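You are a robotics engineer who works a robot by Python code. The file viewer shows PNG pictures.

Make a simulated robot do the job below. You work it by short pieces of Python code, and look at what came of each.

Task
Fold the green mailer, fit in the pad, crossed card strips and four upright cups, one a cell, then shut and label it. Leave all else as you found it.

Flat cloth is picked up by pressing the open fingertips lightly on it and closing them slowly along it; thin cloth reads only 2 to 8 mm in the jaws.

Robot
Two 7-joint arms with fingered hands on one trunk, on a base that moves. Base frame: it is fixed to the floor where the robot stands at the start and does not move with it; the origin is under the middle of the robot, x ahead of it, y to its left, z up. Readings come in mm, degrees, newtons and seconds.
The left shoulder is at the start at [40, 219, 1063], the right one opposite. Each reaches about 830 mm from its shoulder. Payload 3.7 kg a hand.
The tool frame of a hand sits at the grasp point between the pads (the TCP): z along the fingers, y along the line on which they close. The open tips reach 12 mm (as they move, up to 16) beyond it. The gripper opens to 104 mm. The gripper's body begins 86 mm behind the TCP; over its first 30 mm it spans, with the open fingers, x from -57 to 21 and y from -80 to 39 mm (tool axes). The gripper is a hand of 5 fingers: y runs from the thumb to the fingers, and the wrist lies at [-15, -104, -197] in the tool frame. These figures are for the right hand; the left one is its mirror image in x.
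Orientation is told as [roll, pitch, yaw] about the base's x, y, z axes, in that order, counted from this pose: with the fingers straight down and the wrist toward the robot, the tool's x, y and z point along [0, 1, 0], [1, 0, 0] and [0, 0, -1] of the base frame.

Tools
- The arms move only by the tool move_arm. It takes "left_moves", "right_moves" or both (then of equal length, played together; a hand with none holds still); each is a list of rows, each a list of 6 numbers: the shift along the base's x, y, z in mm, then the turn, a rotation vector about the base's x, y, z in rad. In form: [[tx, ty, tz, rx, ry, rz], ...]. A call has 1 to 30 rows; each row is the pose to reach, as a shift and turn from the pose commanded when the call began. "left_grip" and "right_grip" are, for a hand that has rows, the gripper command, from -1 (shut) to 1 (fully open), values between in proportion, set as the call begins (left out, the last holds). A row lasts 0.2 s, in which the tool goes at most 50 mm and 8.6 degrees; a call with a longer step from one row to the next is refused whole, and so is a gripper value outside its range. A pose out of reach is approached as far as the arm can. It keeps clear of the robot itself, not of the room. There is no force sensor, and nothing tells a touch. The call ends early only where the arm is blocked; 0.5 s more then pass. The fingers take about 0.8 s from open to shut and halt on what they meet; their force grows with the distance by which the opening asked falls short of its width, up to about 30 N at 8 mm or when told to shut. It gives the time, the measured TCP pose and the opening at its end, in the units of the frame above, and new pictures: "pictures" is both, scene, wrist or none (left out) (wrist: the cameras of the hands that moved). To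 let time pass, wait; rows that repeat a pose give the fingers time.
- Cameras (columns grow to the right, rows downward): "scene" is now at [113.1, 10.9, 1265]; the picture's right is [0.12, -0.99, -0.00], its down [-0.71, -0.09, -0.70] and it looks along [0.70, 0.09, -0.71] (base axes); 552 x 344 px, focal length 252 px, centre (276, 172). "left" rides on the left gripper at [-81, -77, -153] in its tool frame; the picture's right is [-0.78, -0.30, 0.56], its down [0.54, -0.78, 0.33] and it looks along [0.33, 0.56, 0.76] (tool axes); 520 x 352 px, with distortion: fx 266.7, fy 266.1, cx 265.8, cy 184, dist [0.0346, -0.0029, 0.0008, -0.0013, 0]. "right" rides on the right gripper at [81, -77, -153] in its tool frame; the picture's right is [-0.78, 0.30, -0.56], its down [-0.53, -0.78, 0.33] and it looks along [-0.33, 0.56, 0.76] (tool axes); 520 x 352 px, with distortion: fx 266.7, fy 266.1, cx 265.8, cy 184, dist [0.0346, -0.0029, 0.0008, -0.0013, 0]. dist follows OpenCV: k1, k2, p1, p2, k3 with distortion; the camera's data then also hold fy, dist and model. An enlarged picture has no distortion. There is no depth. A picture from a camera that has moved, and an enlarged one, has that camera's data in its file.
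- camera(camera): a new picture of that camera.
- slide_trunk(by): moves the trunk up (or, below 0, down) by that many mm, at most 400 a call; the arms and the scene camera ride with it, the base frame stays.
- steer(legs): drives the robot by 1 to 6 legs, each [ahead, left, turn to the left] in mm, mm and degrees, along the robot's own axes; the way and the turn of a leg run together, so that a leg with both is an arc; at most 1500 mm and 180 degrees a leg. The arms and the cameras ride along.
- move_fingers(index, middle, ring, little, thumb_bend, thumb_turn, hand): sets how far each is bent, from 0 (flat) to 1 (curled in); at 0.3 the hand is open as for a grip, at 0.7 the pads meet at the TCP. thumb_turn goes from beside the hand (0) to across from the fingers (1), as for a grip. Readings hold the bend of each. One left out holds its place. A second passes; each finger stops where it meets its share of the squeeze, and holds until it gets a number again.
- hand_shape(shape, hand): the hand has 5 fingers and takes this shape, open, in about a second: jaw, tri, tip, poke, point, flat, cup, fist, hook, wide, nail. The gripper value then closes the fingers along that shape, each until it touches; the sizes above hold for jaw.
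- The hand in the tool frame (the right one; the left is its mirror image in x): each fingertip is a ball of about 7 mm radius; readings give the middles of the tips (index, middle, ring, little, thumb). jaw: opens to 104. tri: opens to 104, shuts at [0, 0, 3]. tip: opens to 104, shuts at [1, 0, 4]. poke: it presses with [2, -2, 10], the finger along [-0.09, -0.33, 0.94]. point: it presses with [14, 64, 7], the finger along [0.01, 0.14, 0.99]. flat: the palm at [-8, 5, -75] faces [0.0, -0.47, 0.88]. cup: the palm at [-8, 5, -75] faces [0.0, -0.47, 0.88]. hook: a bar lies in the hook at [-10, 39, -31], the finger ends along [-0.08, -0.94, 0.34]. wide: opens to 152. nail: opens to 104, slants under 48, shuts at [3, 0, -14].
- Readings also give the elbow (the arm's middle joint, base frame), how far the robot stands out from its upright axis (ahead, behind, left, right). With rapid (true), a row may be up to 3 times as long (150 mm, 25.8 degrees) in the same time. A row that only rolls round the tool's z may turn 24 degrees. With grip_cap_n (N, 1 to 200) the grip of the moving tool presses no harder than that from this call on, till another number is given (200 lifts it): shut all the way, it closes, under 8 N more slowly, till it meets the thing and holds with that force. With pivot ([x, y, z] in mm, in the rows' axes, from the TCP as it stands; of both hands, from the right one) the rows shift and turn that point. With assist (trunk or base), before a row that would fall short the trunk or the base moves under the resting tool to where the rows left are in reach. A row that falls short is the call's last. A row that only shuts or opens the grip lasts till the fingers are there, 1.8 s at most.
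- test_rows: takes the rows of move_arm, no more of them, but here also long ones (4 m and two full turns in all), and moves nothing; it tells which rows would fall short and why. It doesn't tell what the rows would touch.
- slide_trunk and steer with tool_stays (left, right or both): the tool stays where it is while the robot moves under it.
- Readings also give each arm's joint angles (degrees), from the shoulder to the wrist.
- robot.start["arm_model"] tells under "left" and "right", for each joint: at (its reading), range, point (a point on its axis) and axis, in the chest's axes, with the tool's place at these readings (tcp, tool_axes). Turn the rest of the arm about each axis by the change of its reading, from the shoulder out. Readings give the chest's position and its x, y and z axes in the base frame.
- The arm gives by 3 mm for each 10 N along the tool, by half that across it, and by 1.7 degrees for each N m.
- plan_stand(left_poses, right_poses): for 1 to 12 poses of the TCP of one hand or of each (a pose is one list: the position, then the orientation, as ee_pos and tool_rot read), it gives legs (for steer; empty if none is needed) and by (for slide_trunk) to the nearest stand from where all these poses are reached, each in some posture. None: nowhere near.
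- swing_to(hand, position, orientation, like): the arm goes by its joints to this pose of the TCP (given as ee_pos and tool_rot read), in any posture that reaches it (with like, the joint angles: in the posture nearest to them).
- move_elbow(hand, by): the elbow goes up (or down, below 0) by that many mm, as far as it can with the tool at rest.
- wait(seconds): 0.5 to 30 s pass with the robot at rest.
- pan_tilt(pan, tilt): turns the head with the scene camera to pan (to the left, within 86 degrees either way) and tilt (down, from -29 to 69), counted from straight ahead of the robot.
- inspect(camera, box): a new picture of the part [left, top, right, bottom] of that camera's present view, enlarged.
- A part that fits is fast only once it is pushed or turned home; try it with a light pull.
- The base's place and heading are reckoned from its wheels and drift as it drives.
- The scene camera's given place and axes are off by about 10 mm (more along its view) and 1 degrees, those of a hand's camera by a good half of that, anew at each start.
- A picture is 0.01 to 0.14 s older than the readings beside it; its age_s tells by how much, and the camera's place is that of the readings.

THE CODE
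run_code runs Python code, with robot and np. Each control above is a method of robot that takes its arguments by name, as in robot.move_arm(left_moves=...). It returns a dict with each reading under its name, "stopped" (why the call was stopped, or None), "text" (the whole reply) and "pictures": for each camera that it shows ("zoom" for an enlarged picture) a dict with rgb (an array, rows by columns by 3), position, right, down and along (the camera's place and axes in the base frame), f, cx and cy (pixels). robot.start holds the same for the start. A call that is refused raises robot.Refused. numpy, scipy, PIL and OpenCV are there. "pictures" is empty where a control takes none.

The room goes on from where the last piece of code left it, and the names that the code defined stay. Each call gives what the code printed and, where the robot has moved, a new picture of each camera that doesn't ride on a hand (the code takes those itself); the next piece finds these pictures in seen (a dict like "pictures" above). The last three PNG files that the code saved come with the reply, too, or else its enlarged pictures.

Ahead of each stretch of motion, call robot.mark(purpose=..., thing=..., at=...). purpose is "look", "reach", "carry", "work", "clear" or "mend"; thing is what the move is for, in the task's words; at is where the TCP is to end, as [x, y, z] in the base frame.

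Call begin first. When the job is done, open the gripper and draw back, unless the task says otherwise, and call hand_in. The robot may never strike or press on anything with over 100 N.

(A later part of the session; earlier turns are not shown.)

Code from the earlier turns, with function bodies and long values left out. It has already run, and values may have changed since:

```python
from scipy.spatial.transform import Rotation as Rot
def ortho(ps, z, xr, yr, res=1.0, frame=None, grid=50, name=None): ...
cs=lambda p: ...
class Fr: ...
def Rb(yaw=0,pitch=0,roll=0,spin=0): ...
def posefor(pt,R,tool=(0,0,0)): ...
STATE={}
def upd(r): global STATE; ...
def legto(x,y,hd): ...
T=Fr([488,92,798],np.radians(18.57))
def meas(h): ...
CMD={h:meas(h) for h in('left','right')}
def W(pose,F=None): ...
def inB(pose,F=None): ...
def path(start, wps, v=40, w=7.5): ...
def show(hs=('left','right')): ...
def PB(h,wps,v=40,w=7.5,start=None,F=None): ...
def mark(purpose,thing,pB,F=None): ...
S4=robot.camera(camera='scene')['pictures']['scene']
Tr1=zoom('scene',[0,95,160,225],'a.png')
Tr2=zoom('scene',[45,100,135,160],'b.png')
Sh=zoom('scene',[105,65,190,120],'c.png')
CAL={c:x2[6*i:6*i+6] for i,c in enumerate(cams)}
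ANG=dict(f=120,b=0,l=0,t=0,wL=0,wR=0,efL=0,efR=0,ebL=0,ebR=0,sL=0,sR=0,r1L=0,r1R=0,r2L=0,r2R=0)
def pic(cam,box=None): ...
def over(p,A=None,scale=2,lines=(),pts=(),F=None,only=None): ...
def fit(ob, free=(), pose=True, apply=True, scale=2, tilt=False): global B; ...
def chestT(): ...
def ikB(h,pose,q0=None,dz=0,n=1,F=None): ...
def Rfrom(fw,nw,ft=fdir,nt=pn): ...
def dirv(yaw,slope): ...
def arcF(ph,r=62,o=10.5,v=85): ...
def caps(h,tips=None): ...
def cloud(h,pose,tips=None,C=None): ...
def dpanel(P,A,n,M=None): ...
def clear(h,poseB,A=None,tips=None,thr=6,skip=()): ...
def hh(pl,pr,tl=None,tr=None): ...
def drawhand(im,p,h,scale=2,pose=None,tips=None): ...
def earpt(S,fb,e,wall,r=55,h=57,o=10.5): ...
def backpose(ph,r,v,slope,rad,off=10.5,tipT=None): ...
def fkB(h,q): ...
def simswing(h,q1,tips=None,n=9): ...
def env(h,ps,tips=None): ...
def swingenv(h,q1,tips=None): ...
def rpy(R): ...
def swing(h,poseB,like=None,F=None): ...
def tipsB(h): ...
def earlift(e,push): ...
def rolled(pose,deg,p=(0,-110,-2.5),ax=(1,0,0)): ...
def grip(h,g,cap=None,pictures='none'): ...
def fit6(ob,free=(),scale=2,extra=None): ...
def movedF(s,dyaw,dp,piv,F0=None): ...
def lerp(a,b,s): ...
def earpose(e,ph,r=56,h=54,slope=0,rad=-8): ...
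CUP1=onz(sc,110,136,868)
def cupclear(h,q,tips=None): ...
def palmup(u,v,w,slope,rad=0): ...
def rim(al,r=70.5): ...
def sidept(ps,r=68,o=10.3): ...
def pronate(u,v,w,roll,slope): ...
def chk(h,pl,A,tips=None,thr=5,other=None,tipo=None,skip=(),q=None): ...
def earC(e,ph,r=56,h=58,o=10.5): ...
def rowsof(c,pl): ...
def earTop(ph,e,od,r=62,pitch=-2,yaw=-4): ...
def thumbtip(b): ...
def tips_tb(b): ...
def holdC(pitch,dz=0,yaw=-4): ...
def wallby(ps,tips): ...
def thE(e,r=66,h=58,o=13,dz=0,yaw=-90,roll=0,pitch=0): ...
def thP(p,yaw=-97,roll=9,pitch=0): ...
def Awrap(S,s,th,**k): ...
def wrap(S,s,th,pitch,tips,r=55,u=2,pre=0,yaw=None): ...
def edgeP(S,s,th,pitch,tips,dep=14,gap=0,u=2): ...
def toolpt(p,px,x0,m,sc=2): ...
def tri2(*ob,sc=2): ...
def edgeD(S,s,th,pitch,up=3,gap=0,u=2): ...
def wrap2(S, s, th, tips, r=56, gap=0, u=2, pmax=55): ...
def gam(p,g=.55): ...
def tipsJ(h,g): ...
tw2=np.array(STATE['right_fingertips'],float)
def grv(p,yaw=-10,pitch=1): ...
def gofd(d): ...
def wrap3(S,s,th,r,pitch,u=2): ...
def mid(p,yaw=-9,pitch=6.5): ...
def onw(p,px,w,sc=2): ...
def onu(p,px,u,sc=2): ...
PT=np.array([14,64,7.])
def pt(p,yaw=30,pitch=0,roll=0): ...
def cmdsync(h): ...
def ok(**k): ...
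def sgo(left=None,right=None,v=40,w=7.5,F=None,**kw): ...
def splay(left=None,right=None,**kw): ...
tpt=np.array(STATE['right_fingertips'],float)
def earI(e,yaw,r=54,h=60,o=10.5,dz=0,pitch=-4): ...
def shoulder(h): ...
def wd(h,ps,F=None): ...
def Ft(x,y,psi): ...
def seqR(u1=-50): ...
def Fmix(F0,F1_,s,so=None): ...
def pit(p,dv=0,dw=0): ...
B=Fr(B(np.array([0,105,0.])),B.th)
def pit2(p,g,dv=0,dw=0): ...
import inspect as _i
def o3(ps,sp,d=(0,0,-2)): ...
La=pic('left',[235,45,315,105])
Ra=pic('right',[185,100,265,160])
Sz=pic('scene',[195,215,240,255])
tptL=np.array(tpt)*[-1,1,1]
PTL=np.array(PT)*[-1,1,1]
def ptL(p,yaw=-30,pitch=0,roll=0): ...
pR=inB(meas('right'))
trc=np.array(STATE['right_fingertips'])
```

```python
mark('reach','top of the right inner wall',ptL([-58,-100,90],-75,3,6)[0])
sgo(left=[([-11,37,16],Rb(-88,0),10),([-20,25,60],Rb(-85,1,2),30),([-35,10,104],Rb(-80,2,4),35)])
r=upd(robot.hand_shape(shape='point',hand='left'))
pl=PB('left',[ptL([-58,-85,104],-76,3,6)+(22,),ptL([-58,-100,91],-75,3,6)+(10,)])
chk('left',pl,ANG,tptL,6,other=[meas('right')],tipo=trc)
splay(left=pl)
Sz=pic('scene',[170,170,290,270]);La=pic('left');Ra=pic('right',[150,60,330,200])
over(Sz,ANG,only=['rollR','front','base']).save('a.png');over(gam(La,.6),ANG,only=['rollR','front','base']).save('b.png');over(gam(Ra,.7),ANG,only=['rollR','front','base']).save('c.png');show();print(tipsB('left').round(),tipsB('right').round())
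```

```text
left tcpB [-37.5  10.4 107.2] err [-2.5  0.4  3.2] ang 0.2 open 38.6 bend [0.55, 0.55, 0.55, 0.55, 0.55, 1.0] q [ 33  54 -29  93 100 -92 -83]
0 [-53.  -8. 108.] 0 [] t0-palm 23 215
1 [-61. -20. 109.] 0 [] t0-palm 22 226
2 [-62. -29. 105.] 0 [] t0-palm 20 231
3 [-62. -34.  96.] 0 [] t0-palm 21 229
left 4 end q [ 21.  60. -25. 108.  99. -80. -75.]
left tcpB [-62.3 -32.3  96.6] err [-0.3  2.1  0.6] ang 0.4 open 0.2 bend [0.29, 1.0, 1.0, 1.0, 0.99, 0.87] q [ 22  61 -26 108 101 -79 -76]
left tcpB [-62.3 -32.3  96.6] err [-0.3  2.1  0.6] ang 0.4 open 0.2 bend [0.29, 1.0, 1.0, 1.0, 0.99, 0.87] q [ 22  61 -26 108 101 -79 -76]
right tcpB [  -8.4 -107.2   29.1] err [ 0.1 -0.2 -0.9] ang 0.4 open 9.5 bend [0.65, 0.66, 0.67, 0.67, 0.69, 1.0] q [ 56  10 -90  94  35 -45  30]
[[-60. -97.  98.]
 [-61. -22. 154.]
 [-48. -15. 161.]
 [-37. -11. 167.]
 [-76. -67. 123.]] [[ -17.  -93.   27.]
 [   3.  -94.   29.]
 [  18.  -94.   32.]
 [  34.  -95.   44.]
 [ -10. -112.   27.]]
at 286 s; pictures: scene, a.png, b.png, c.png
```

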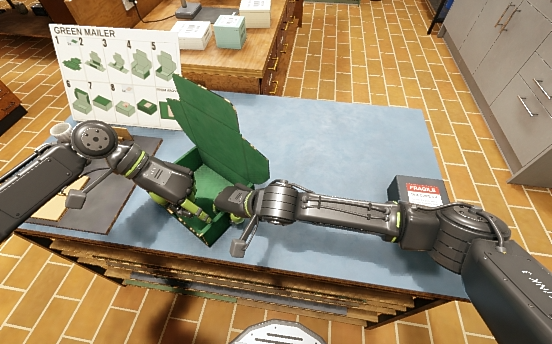

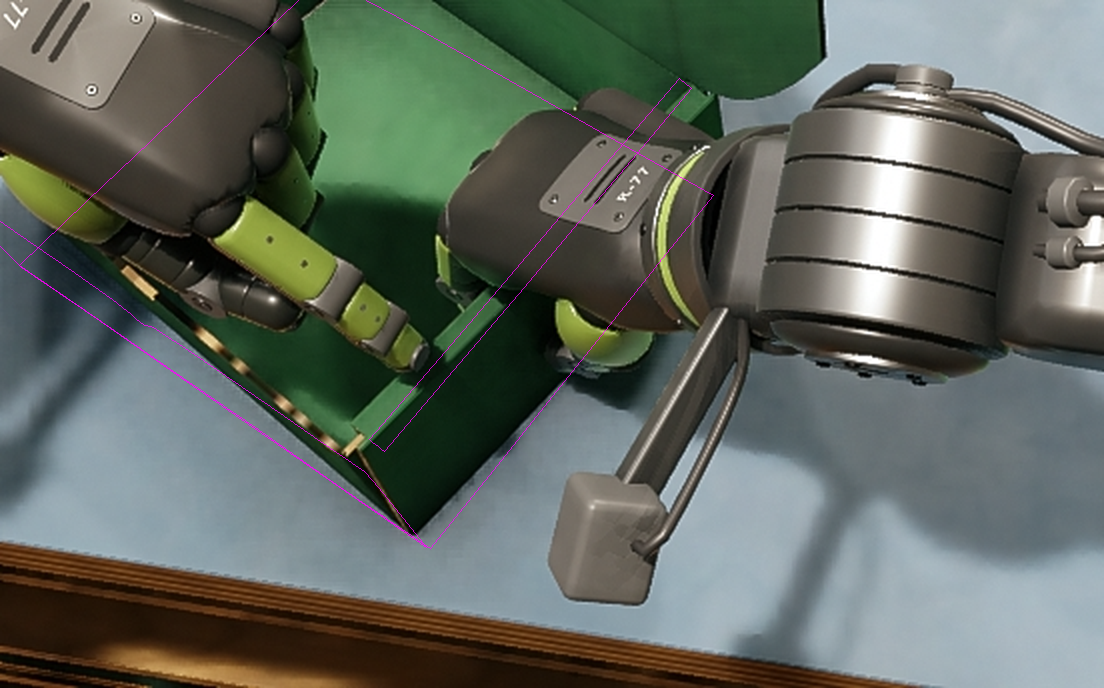

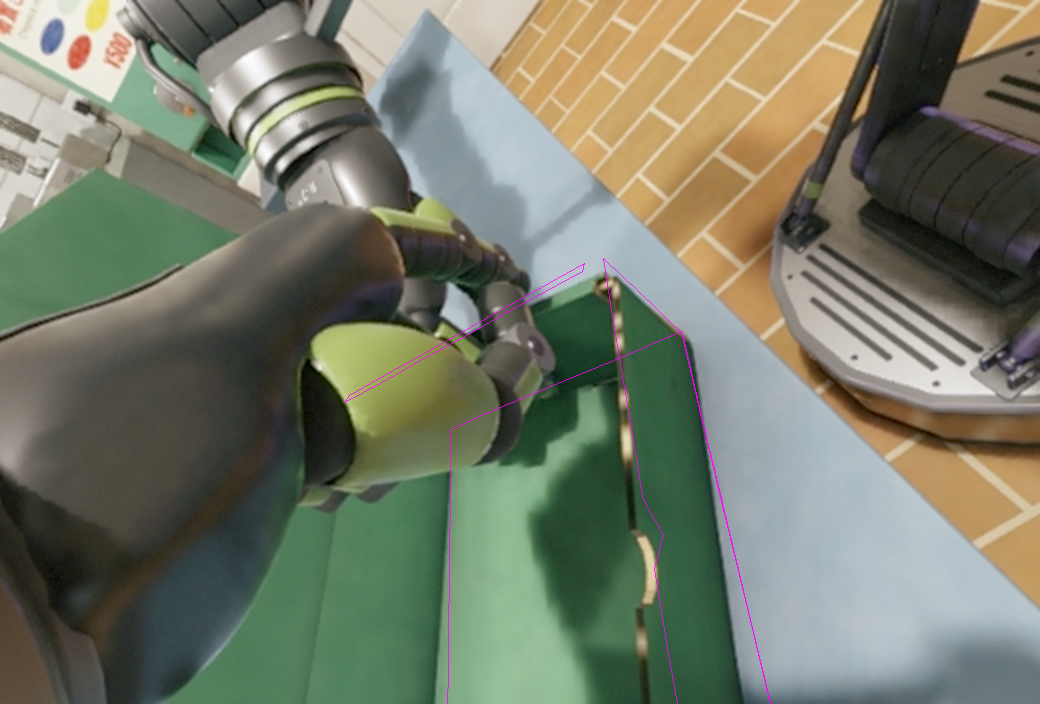

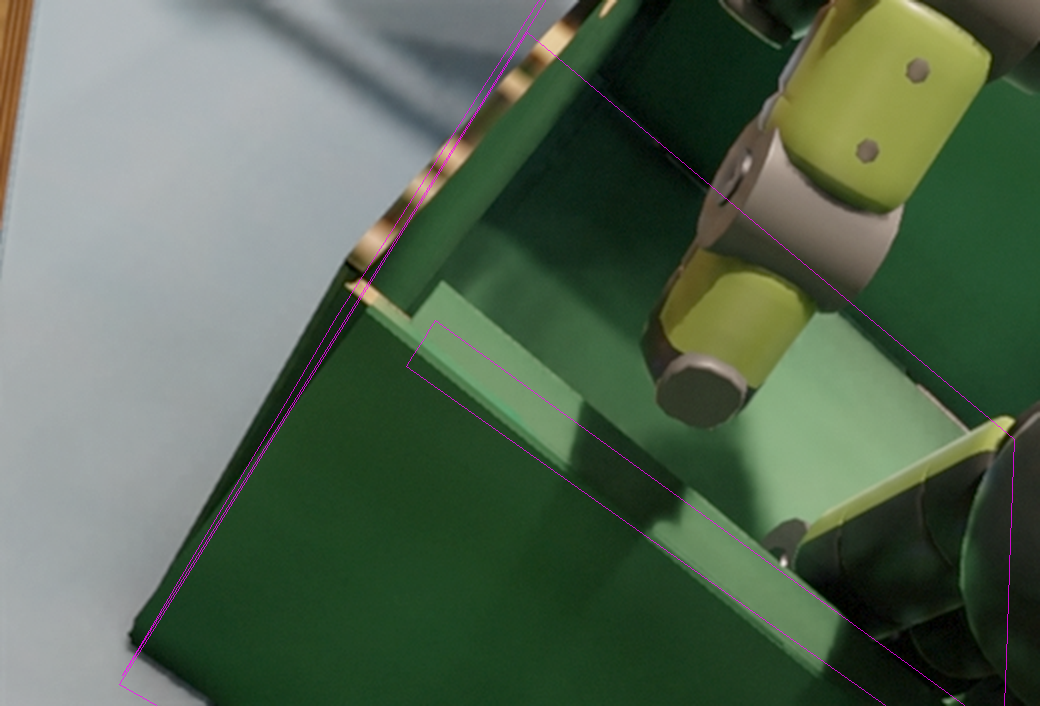

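```python
S1=pic('scene')
ob=[(Sz,'sideR',(-87.5,-106.5,-2),(413,534)),(Sz,'back',(165,-105),(708,92)),(La,'sideR',(-87.5,-106.5,-2),(690,340)),(La,'front',(-164.3,-105),(616,278)),(Ra,'front',(-164.3,-105),(350,262)),(Ra,'sideR',(-87.5,-106.5,-2),(130,640)),(La,'front',(-164.3,10.5),(641,610)),(Sz,'wingR',(237.5,-165),(826,55))]
fit(ob,free=('f',))
over(S1,ANG).save('a.png');over(gam(Ra,.7),ANG,only=['rollR','front','base']).save('c.png');over(Sz,ANG).save('b.png');print(tipsB('left').round(),tipsB('right').round())
```

```text
shift [8.7 1.1] turn -4.77 {'f': np.float64(84.8)} res [4.2 1.9 1.4 2.4 3.5 1.7 2.7 0.6]
[[ -60. -103.   98.]
 [ -68.  -29.  154.]
 [ -55.  -21.  161.]
 [ -45.  -16.  167.]
 [ -79.  -75.  123.]] [[ -18.  -96.   27.]
 [   2.  -95.   29.]
 [  17.  -94.   32.]
 [  33.  -94.   44.]
 [ -10. -114.   27.]]
at 286 s; pictures: a.png, c.png, b.png
```

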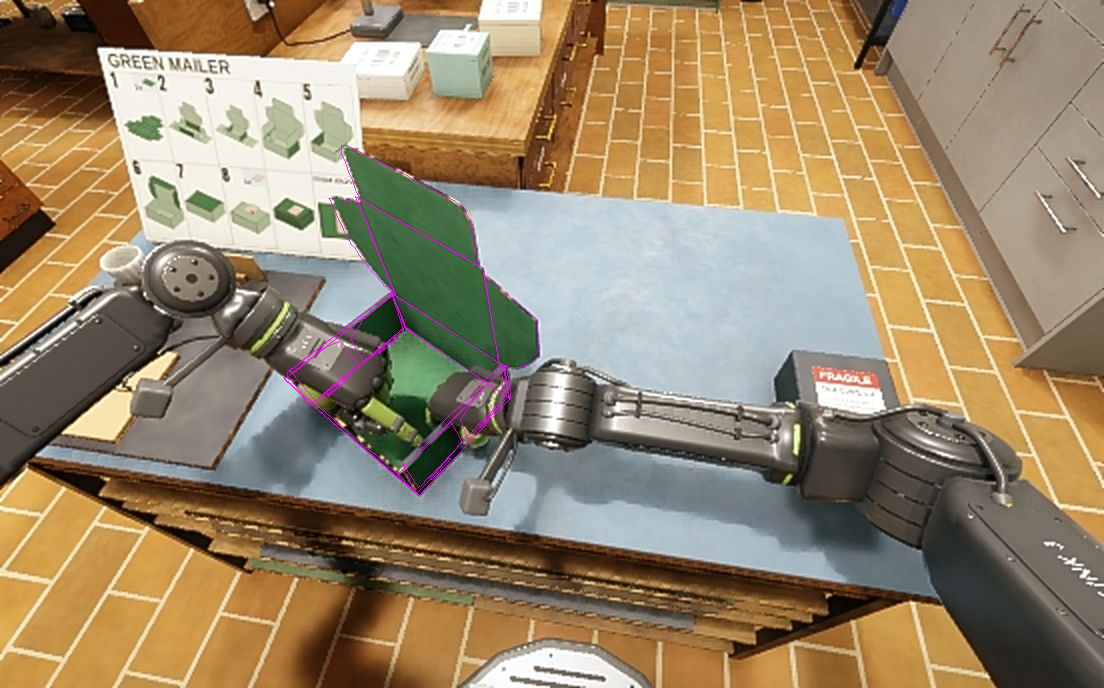

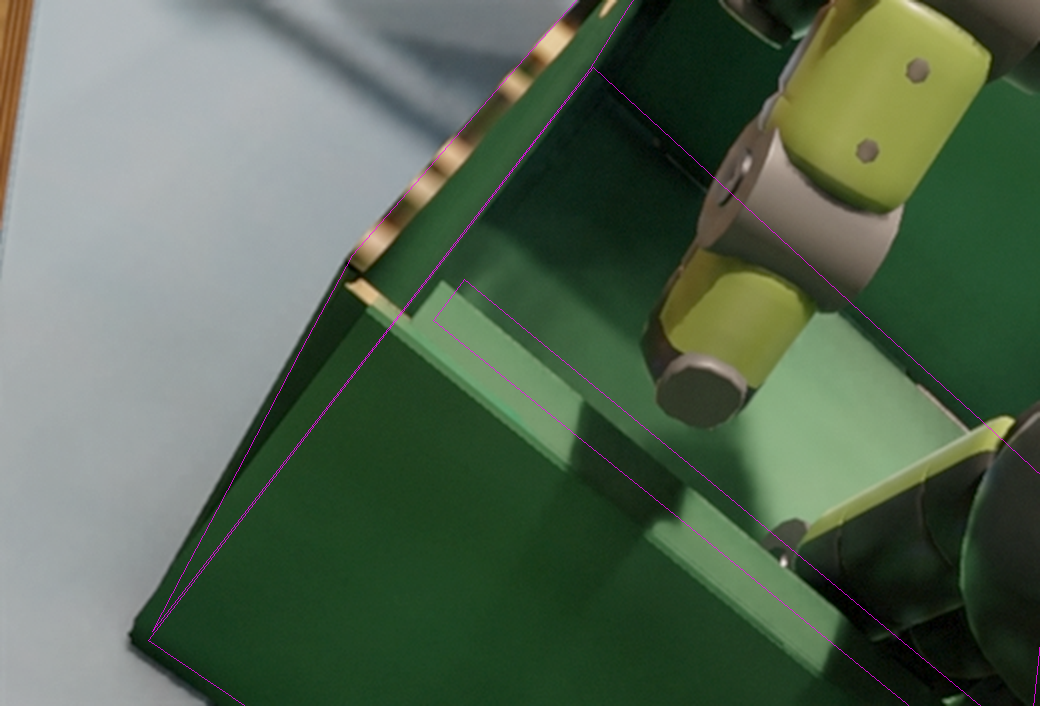

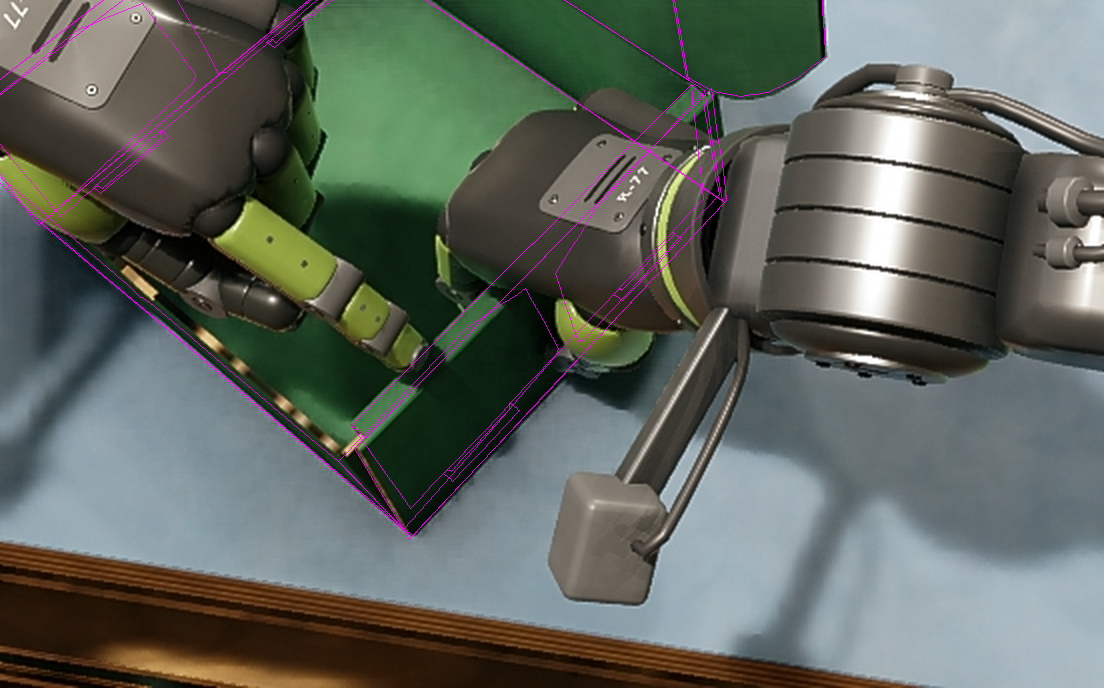

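```python
mark('work','top of the right inner wall (press tabs home)',ptL([-58,-93,68],-70,3,6)[0])
sgo(left=[ptL([-58,-100.5,84],-70,3,6)+(5,),ptL([-58,-96.5,72],-70,3,6)+(5,),ptL([-58,-94,65],-70,3,6)+(4,)])
print(tipsB('left')[0].round(1),tipsB('right').round())
Ra0=pic('right',[170,90,290,190]);Sz=pic('scene',[170,170,290,270])
over(gam(Ra0,.7),None).save('a.png');over(Sz,ANG).save('b.png')
```

```text
left tcpB [-68.3 -30.7  77.3] err [-0.7 -1.7  7.3] ang 1.9 open 0.2 bend [0.24, 1.0, 1.0, 1.0, 0.99, 0.87] q [ 21  59 -27 102 102 -79 -81]
[ -60.7 -100.4   83.8] [[ -15.  -97.   27.]
 [   2.  -96.   28.]
 [  17.  -96.   31.]
 [  33.  -94.   42.]
 [  -8. -116.   26.]]
at 288 s; pictures: scene, a.png, b.png
```

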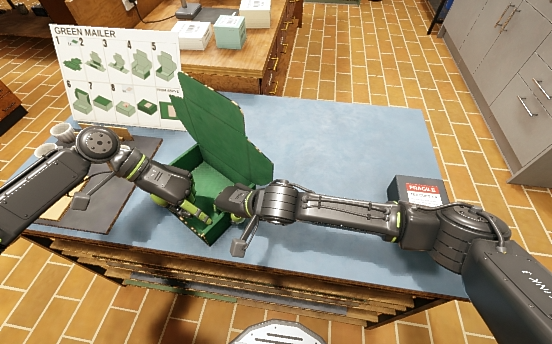

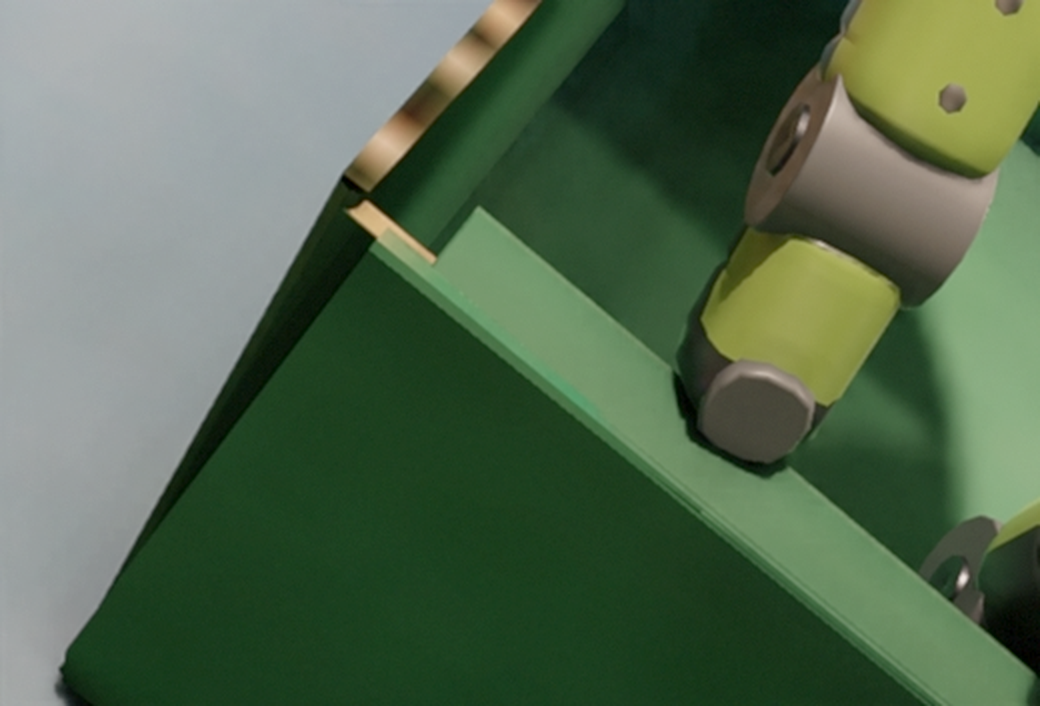

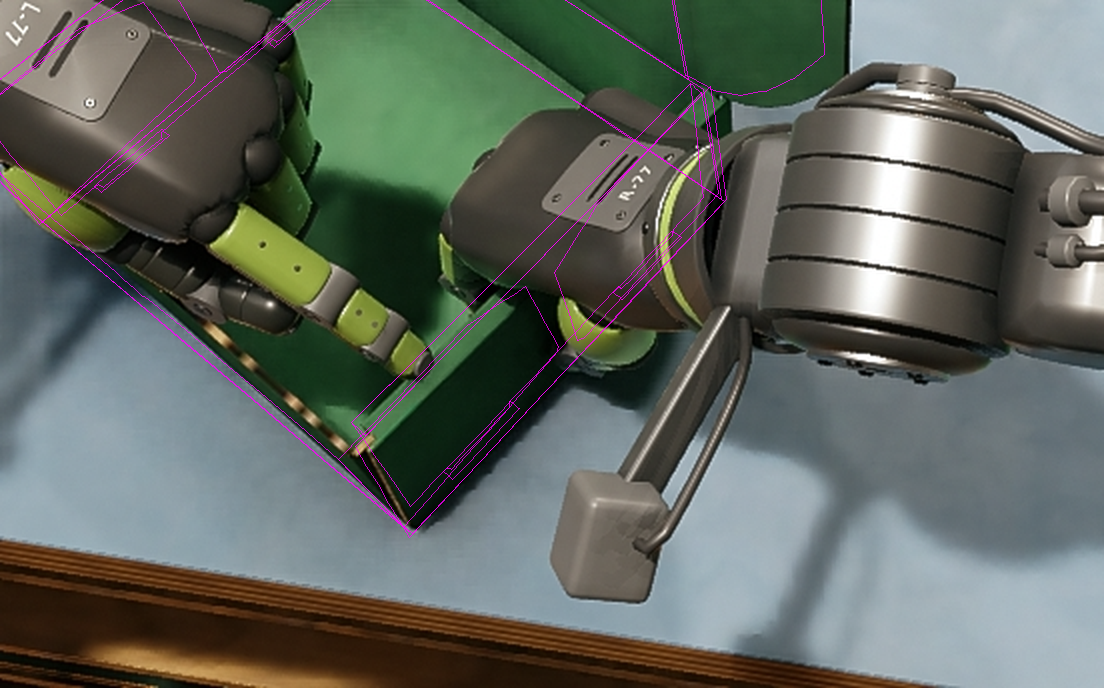

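```python
pRc=inB(CMD['right'])
Rr=Rot.from_rotvec([np.radians(-6),0,0]).as_matrix()
print((Rr@pRc[1])[:,2].round(2),pRc[1][:,2].round(2))
sgo(left=[ptL([-58,-92.5,61],-70,3,6)+(1.5,)],right=[(pRc[0]+[0,1,-1.5],Rr@pRc[1],2)],w=2,grip_cap_n=13,rg=-1)
print(tipsB('left')[0].round(1),tipsB('right').round())
Ra1=pic('right',[170,90,290,190]);Sz=pic('scene',[170,170,290,270])
over(gam(Ra1,.7),None).save('a.png');over(Sz,ANG).save('b.png')
```

```text
[-0.01  0.06 -1.  ] [-0.01  0.16 -0.99]
left tcpB [-66.8 -27.8  76.7] err [ 0.8 -0.2 10.7] ang 2.6 open 0.2 bend [0.26, 1.0, 1.0, 1.0, 0.99, 0.87] q [ 21  59 -26 102 102 -79 -82]
right tcpB [  -8.6 -108.5   29.2] err [-0.4 -0.3  0.7] ang 0.2 open 11.1 bend [0.65, 0.66, 0.67, 0.67, 0.68, 1.0] q [ 60   6 -91  91  42 -49  29]
[-58.2 -95.6  84.1] [[ -14.  -95.   26.]
 [   2.  -95.   28.]
 [  18.  -94.   30.]
 [  32.  -92.   42.]
 [  -8. -114.   27.]]
at 289 s; pictures: scene, a.png, b.png
```

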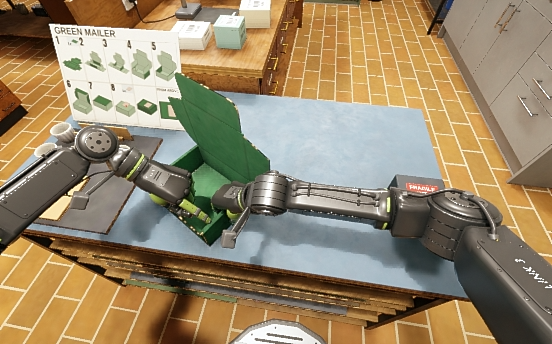

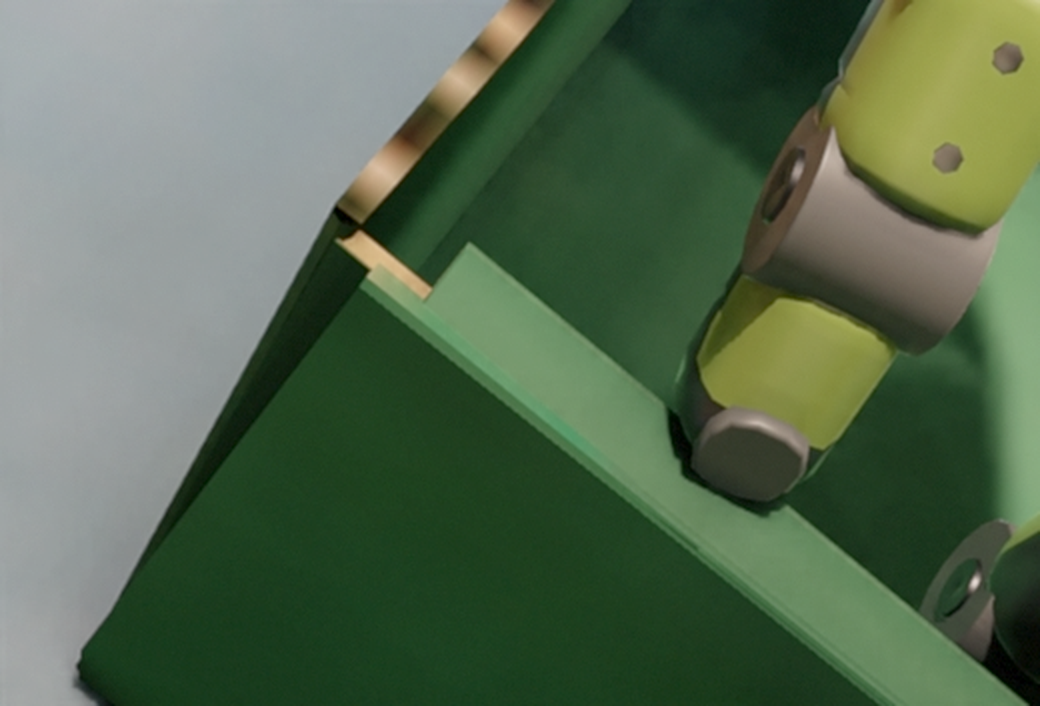

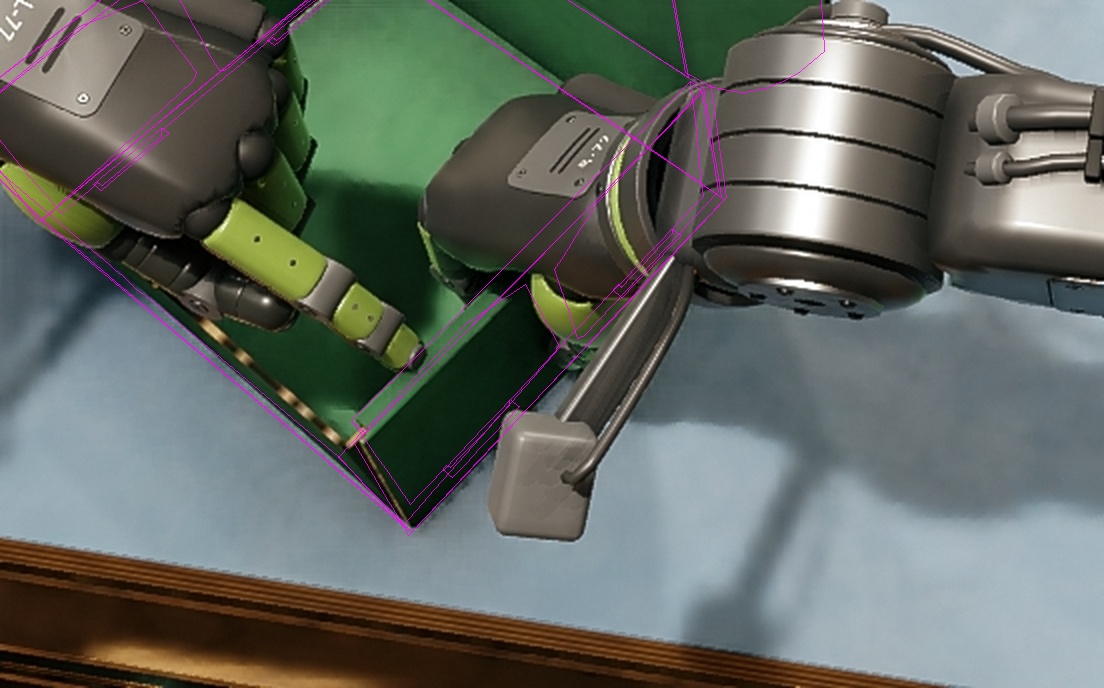

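```python
La=pic('left',[250,115,340,205]);Sz=pic('scene',[195,215,240,255]);L0=pic('left')
over(gam(La,.45),None).save('a.png');over(gam(Sz,.7),None).save('b.png');over(gam(L0,.6),ANG).save('c.png')
```

```text
at 289 s; pictures: a.png, b.png, c.png
```

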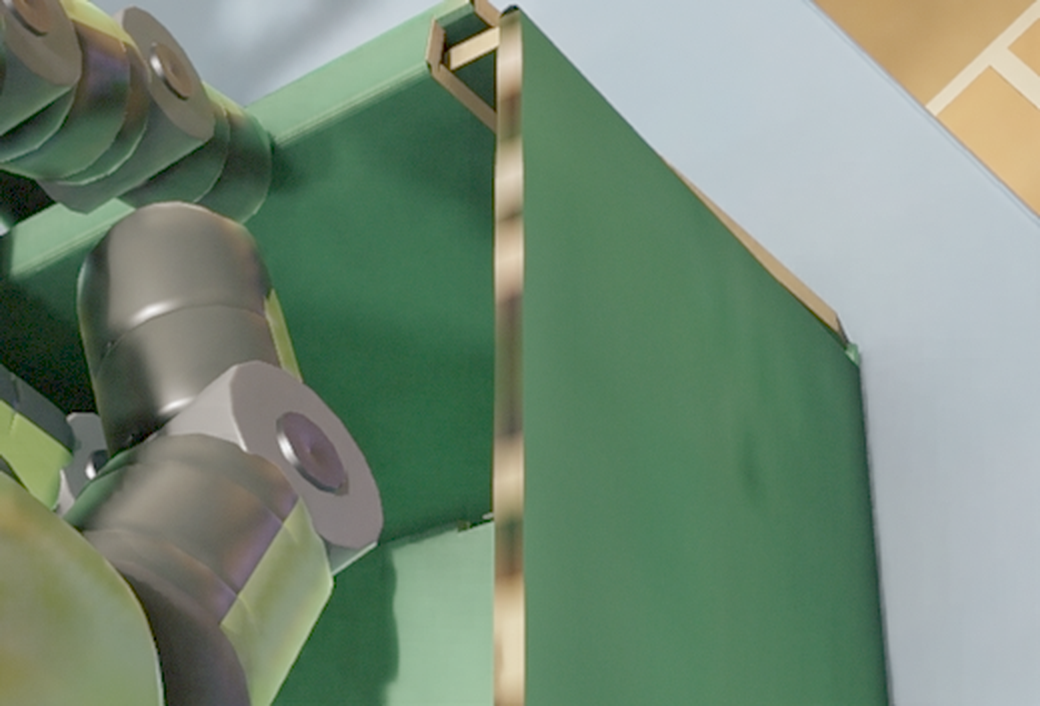

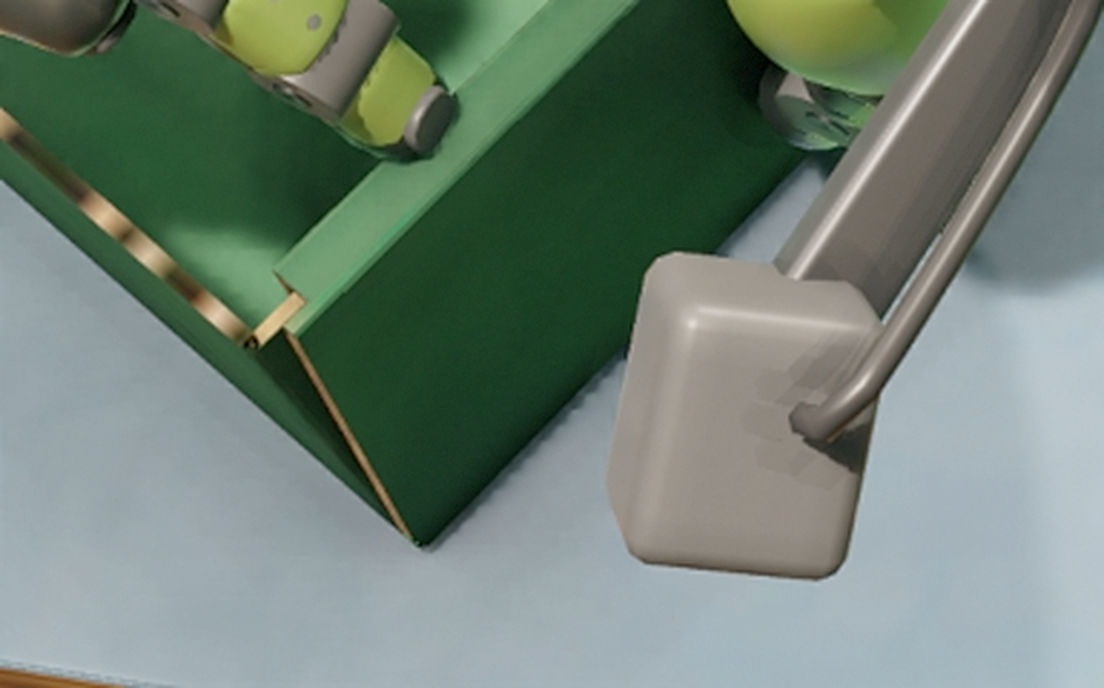

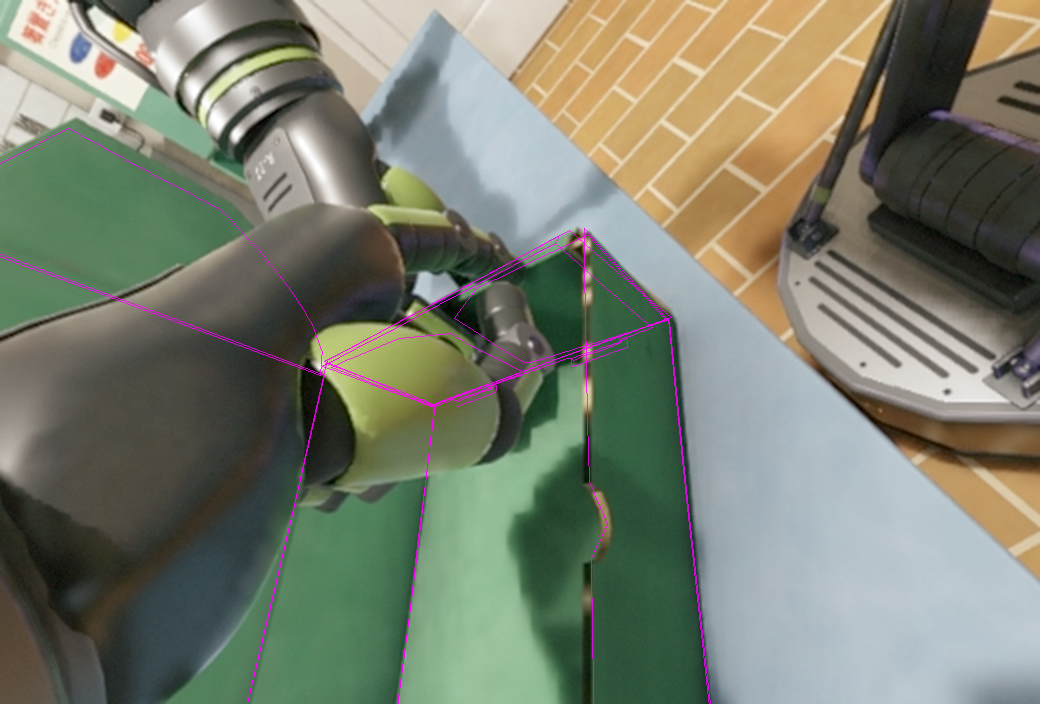

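```python
ANG.update(r1R=90,r2R=90)
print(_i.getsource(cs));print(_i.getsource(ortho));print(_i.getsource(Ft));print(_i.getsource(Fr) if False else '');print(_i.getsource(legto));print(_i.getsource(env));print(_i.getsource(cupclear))
over(cs(Tr1),None).save('a.png');over(cs(Tr2),None).save('b.png');over(cs(Sh),None).save('c.png')
print(T.o,np.degrees(T.th),B.o,np.degrees(B.th),STATE['robot x, y, heading'])
```

```text
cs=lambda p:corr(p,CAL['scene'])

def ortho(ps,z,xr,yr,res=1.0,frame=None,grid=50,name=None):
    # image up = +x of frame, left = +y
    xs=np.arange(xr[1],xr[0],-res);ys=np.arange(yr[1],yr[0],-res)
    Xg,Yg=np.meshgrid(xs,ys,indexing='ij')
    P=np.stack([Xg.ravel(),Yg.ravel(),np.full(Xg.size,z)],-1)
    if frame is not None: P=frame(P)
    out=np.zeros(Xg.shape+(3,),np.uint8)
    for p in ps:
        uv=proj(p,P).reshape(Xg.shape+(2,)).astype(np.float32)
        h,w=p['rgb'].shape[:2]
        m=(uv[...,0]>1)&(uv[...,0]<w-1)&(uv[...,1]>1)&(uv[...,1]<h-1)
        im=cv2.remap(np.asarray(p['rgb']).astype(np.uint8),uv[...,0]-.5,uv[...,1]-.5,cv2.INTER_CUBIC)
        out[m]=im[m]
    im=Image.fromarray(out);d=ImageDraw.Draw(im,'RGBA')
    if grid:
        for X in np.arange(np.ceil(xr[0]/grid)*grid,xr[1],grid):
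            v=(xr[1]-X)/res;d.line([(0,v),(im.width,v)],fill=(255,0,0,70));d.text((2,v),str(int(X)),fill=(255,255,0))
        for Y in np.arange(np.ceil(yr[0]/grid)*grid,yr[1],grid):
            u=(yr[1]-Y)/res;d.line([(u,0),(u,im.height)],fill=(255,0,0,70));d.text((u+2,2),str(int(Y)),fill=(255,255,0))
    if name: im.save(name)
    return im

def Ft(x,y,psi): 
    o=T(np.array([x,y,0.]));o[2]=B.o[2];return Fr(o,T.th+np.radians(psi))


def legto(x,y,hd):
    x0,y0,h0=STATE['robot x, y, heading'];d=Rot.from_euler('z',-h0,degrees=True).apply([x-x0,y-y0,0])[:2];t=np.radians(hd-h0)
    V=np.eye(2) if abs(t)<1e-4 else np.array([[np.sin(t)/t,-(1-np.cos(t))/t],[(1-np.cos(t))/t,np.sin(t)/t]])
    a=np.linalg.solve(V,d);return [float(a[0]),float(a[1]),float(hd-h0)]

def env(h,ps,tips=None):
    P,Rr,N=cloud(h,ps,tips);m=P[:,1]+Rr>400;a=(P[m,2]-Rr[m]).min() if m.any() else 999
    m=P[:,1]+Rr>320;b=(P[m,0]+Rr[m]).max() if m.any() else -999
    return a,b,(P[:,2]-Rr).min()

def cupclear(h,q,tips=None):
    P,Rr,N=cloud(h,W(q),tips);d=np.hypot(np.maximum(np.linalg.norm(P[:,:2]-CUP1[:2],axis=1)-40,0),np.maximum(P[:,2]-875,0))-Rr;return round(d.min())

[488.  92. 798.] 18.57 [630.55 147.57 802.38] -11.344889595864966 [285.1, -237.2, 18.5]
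at 289 s; pictures: a.png, b.png, c.png
```

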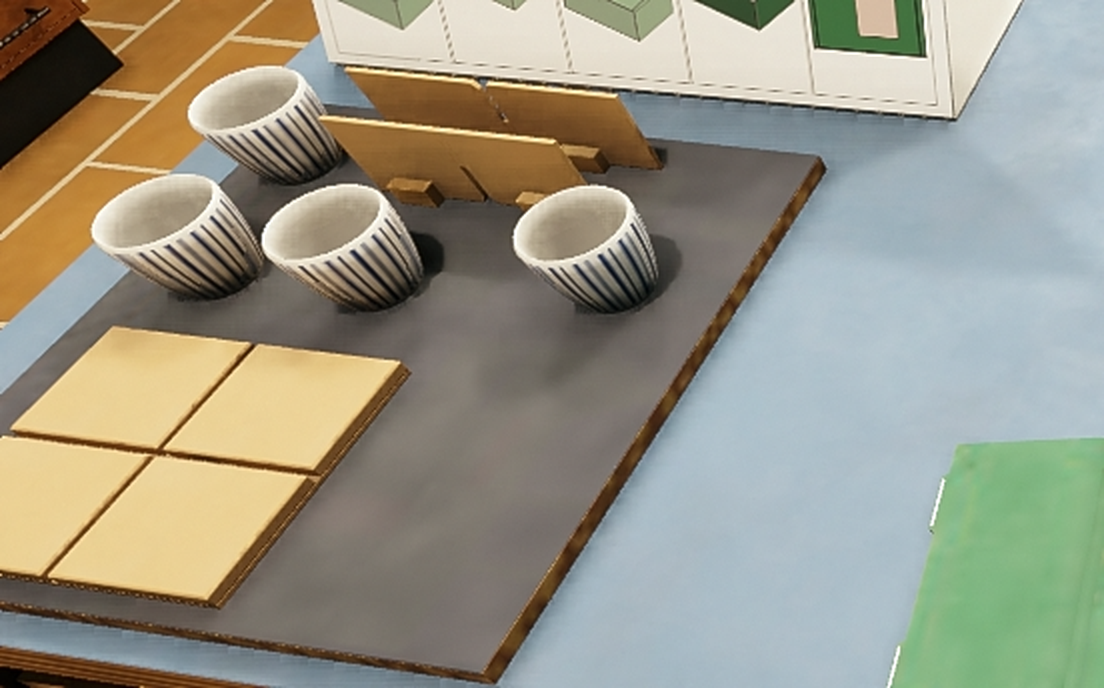

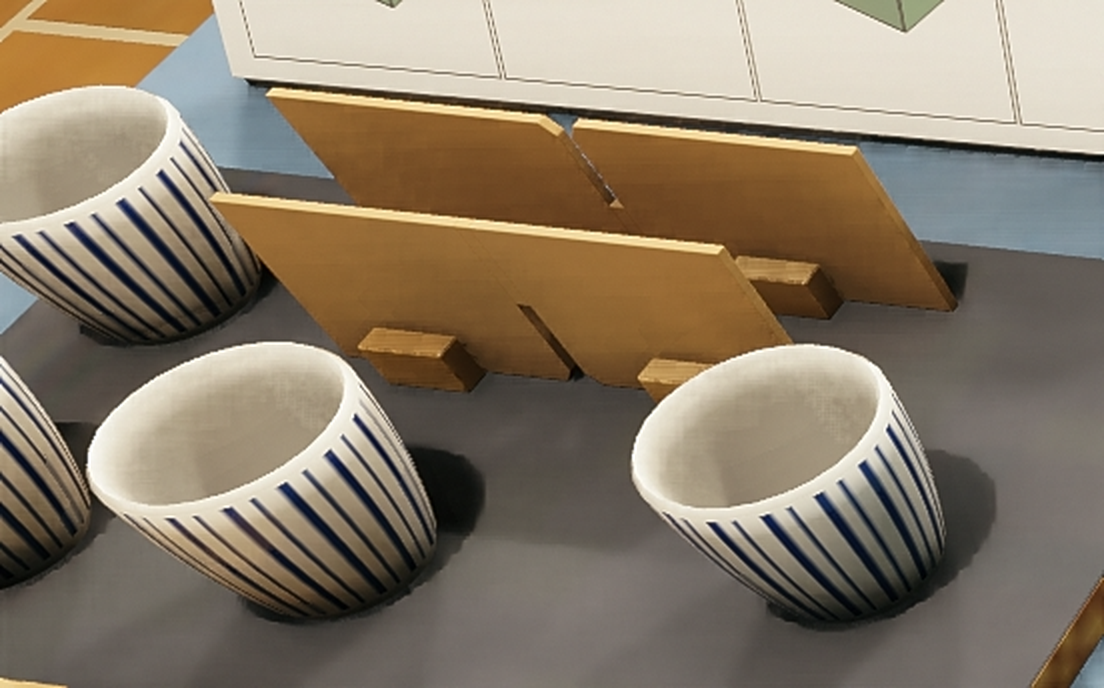

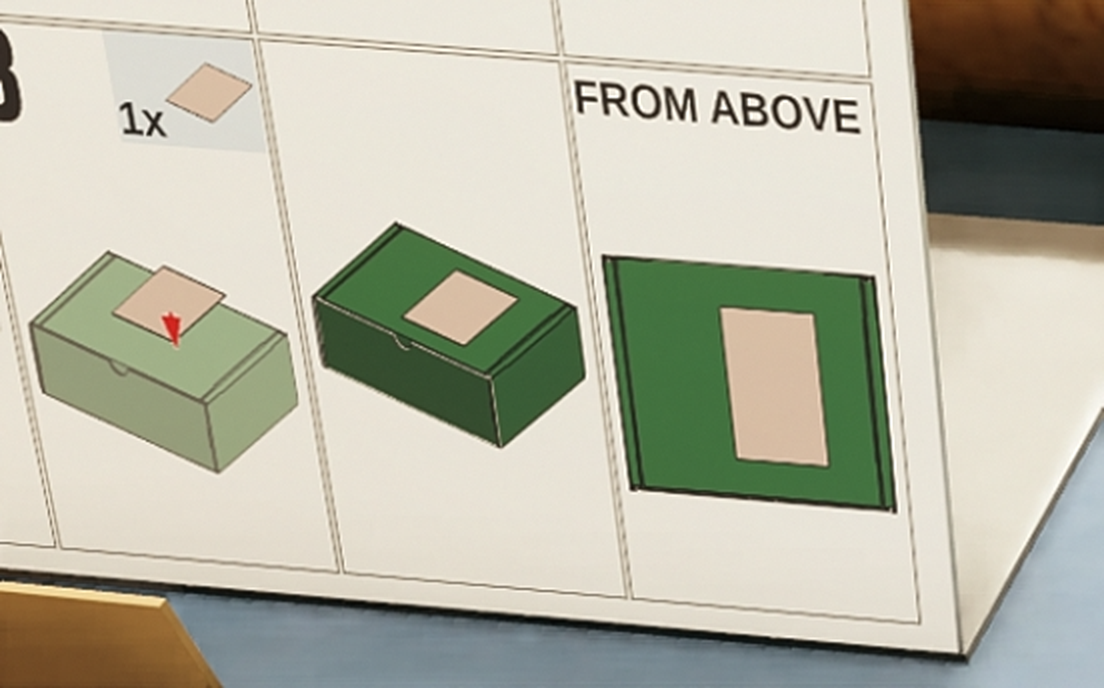

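```python
print(CAL)
for n in ['S4','Tr1','Tr2']:
    p=globals()[n];print(n,np.round(T.inv(np.array(p['position']))),p['f'],p['rgb'].shape)
print(T.o, B.o, CUP1, T.inv(CUP1))
im=ortho([cs(S4),cs(Tr1)],18,(0,480),(180,680),res=.5,frame=T,name='a.png')
Ra=pic('right');over(gam(Ra,.8),None).save('b.png')
```

```text
{'scene': array([ 1.61, -8.83,  8.37, -0.56,  0.06,  0.98]), 'left': array([ 0.66,  9.95,  7.45, -0.28, -0.2 , -0.34]), 'right': array([-0.93, -2.94, -7.95, -0.31, -0.41,  0.25])}
S4 [-193. -239.  545.] 251.7 (344, 552, 3)
Tr1 [-193. -239.  545.] 665.9 (344, 552, 3)
Tr2 [-193. -239.  545.] 1442.9 (344, 552, 3)
[488.  92. 798.] [630.55 147.57 802.38] [636.06 427.37 868.  ] [247.15 270.76  70.  ]
at 289 s; pictures: a.png, b.png
```

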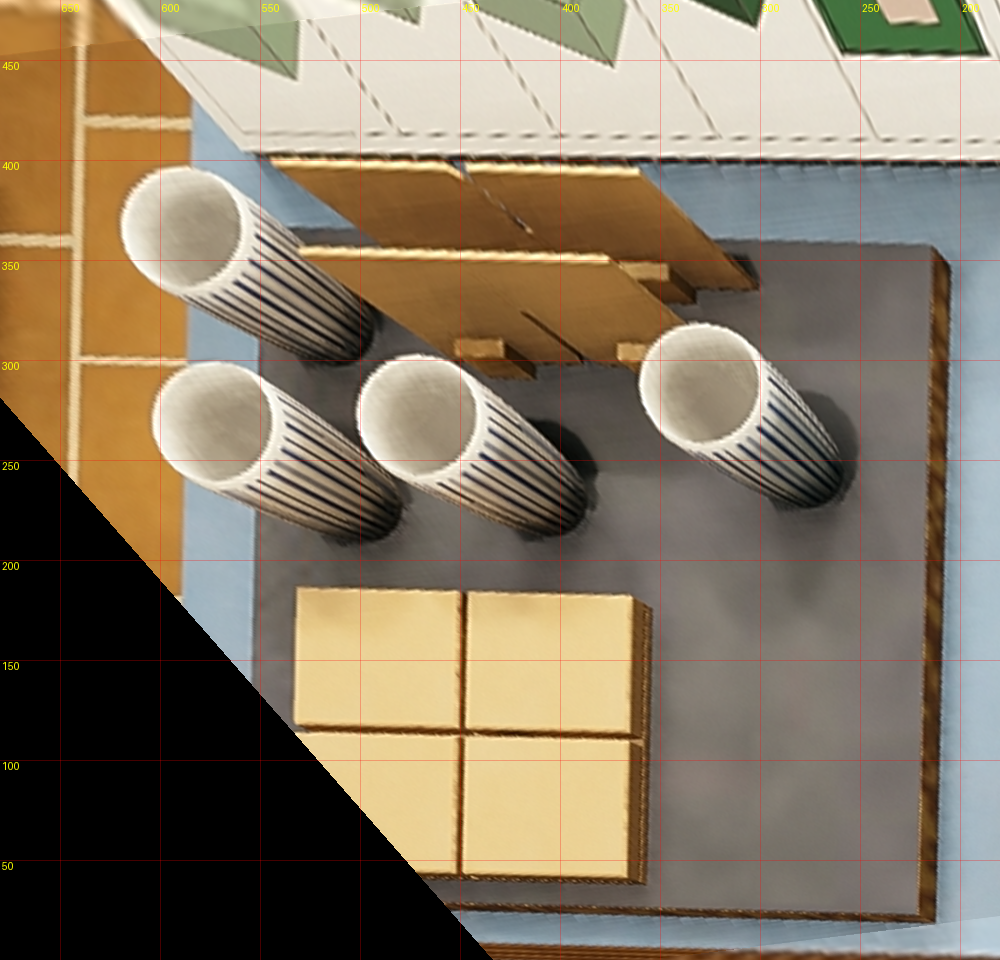

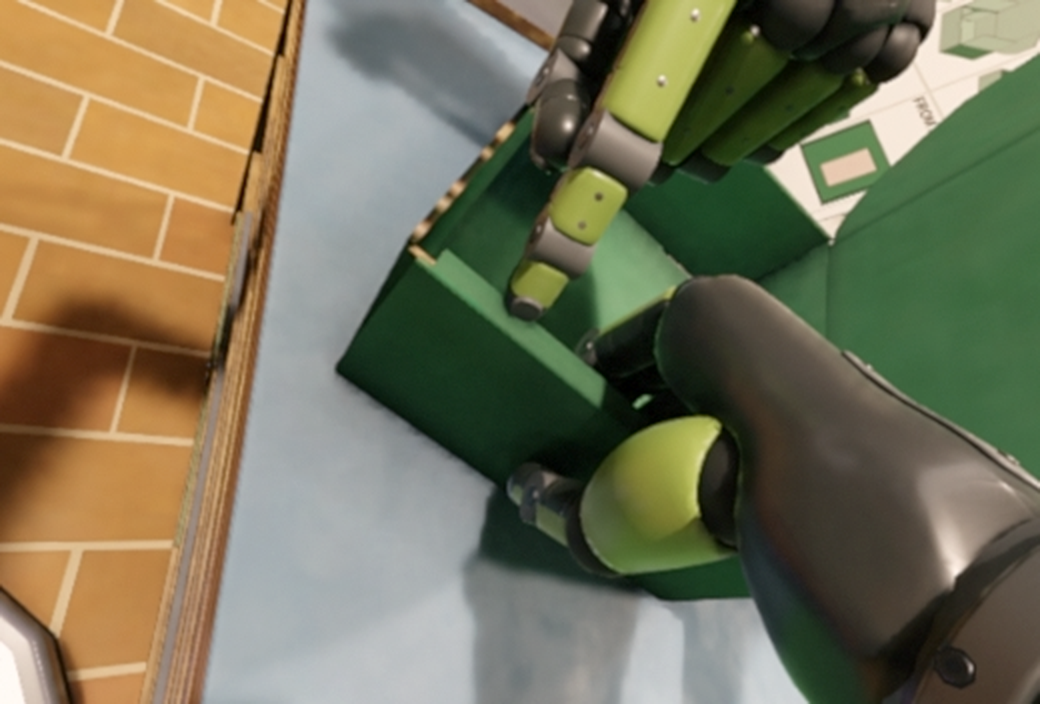

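```python
print(tw2, T.inv(B.o), np.degrees(B.th-T.th))
def inF(pose,F): return F.inv(pose[0]),F.R.T@pose[1]
Bn=Ft(165,30,0)
pRb=inB(CMD['right'])
Rp=[W(pRb,Fmix(B,Bn,s)) for s in np.linspace(0,1,10)[1:]]
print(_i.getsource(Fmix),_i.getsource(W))
print([inF(p,T)[0].round() for p in Rp])
L1=[W(ptL([-58,-98,80],-70,3,6))+(8,),W(ptL([-60,-97,102],-70,3,6))+(15,),W(([45,85,150],Rb(-62,2,3)),T)+(40,),W(([50,175,175],Rb(0,0)),T)+(40,)]
pl=path(CMD['left'],L1);print(len(pl),[inF(p,T)[0].round() for p in pl])
pr=[CMD['right']]*4+path(CMD['right'],Rp,20,4);print(len(pr))
print(ok(left=pl+[pl[-1]]*max(0,len(pr)-len(pl)),right=pr+[pr[-1]]*max(0,len(pl)-len(pr))))
q=None
for p in pl: q,e=ikB('left',inB(p),q);print(q.round(),round(e),round(wd('left',inB(p))))
```

```text
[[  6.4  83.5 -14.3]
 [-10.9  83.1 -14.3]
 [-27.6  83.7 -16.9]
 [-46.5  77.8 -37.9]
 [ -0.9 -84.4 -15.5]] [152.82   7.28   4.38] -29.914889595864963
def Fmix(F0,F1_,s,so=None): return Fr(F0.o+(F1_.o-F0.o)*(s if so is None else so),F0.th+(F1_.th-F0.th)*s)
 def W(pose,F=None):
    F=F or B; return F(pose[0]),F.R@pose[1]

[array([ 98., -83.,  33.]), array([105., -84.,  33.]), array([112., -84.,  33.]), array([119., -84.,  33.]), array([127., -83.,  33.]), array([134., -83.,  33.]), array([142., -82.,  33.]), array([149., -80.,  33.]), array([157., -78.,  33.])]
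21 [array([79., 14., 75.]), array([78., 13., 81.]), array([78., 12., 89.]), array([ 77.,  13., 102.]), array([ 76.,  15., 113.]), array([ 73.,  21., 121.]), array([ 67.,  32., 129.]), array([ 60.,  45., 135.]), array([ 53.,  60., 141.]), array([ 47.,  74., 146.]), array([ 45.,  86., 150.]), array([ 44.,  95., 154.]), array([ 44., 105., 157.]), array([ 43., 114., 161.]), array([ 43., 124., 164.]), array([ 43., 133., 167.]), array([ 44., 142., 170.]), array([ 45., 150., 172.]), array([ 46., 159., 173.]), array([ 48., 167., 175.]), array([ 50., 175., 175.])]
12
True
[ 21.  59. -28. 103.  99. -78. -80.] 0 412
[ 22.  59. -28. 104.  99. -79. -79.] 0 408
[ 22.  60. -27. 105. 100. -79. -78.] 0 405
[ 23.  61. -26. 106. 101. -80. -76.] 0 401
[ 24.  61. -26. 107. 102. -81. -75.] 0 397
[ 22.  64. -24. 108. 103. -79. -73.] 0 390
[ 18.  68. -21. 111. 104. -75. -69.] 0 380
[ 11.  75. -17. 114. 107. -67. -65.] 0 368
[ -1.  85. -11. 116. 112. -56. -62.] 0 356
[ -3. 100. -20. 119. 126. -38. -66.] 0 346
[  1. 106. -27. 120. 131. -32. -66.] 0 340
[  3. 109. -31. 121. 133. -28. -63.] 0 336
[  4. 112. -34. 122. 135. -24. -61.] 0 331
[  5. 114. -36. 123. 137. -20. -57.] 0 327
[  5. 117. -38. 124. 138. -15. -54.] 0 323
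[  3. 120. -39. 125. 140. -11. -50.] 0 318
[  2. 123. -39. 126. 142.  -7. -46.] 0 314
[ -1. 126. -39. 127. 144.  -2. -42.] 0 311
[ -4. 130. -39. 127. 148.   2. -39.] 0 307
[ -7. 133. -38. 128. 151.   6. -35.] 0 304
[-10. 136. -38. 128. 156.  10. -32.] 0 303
at 289 s; pictures: scene
```

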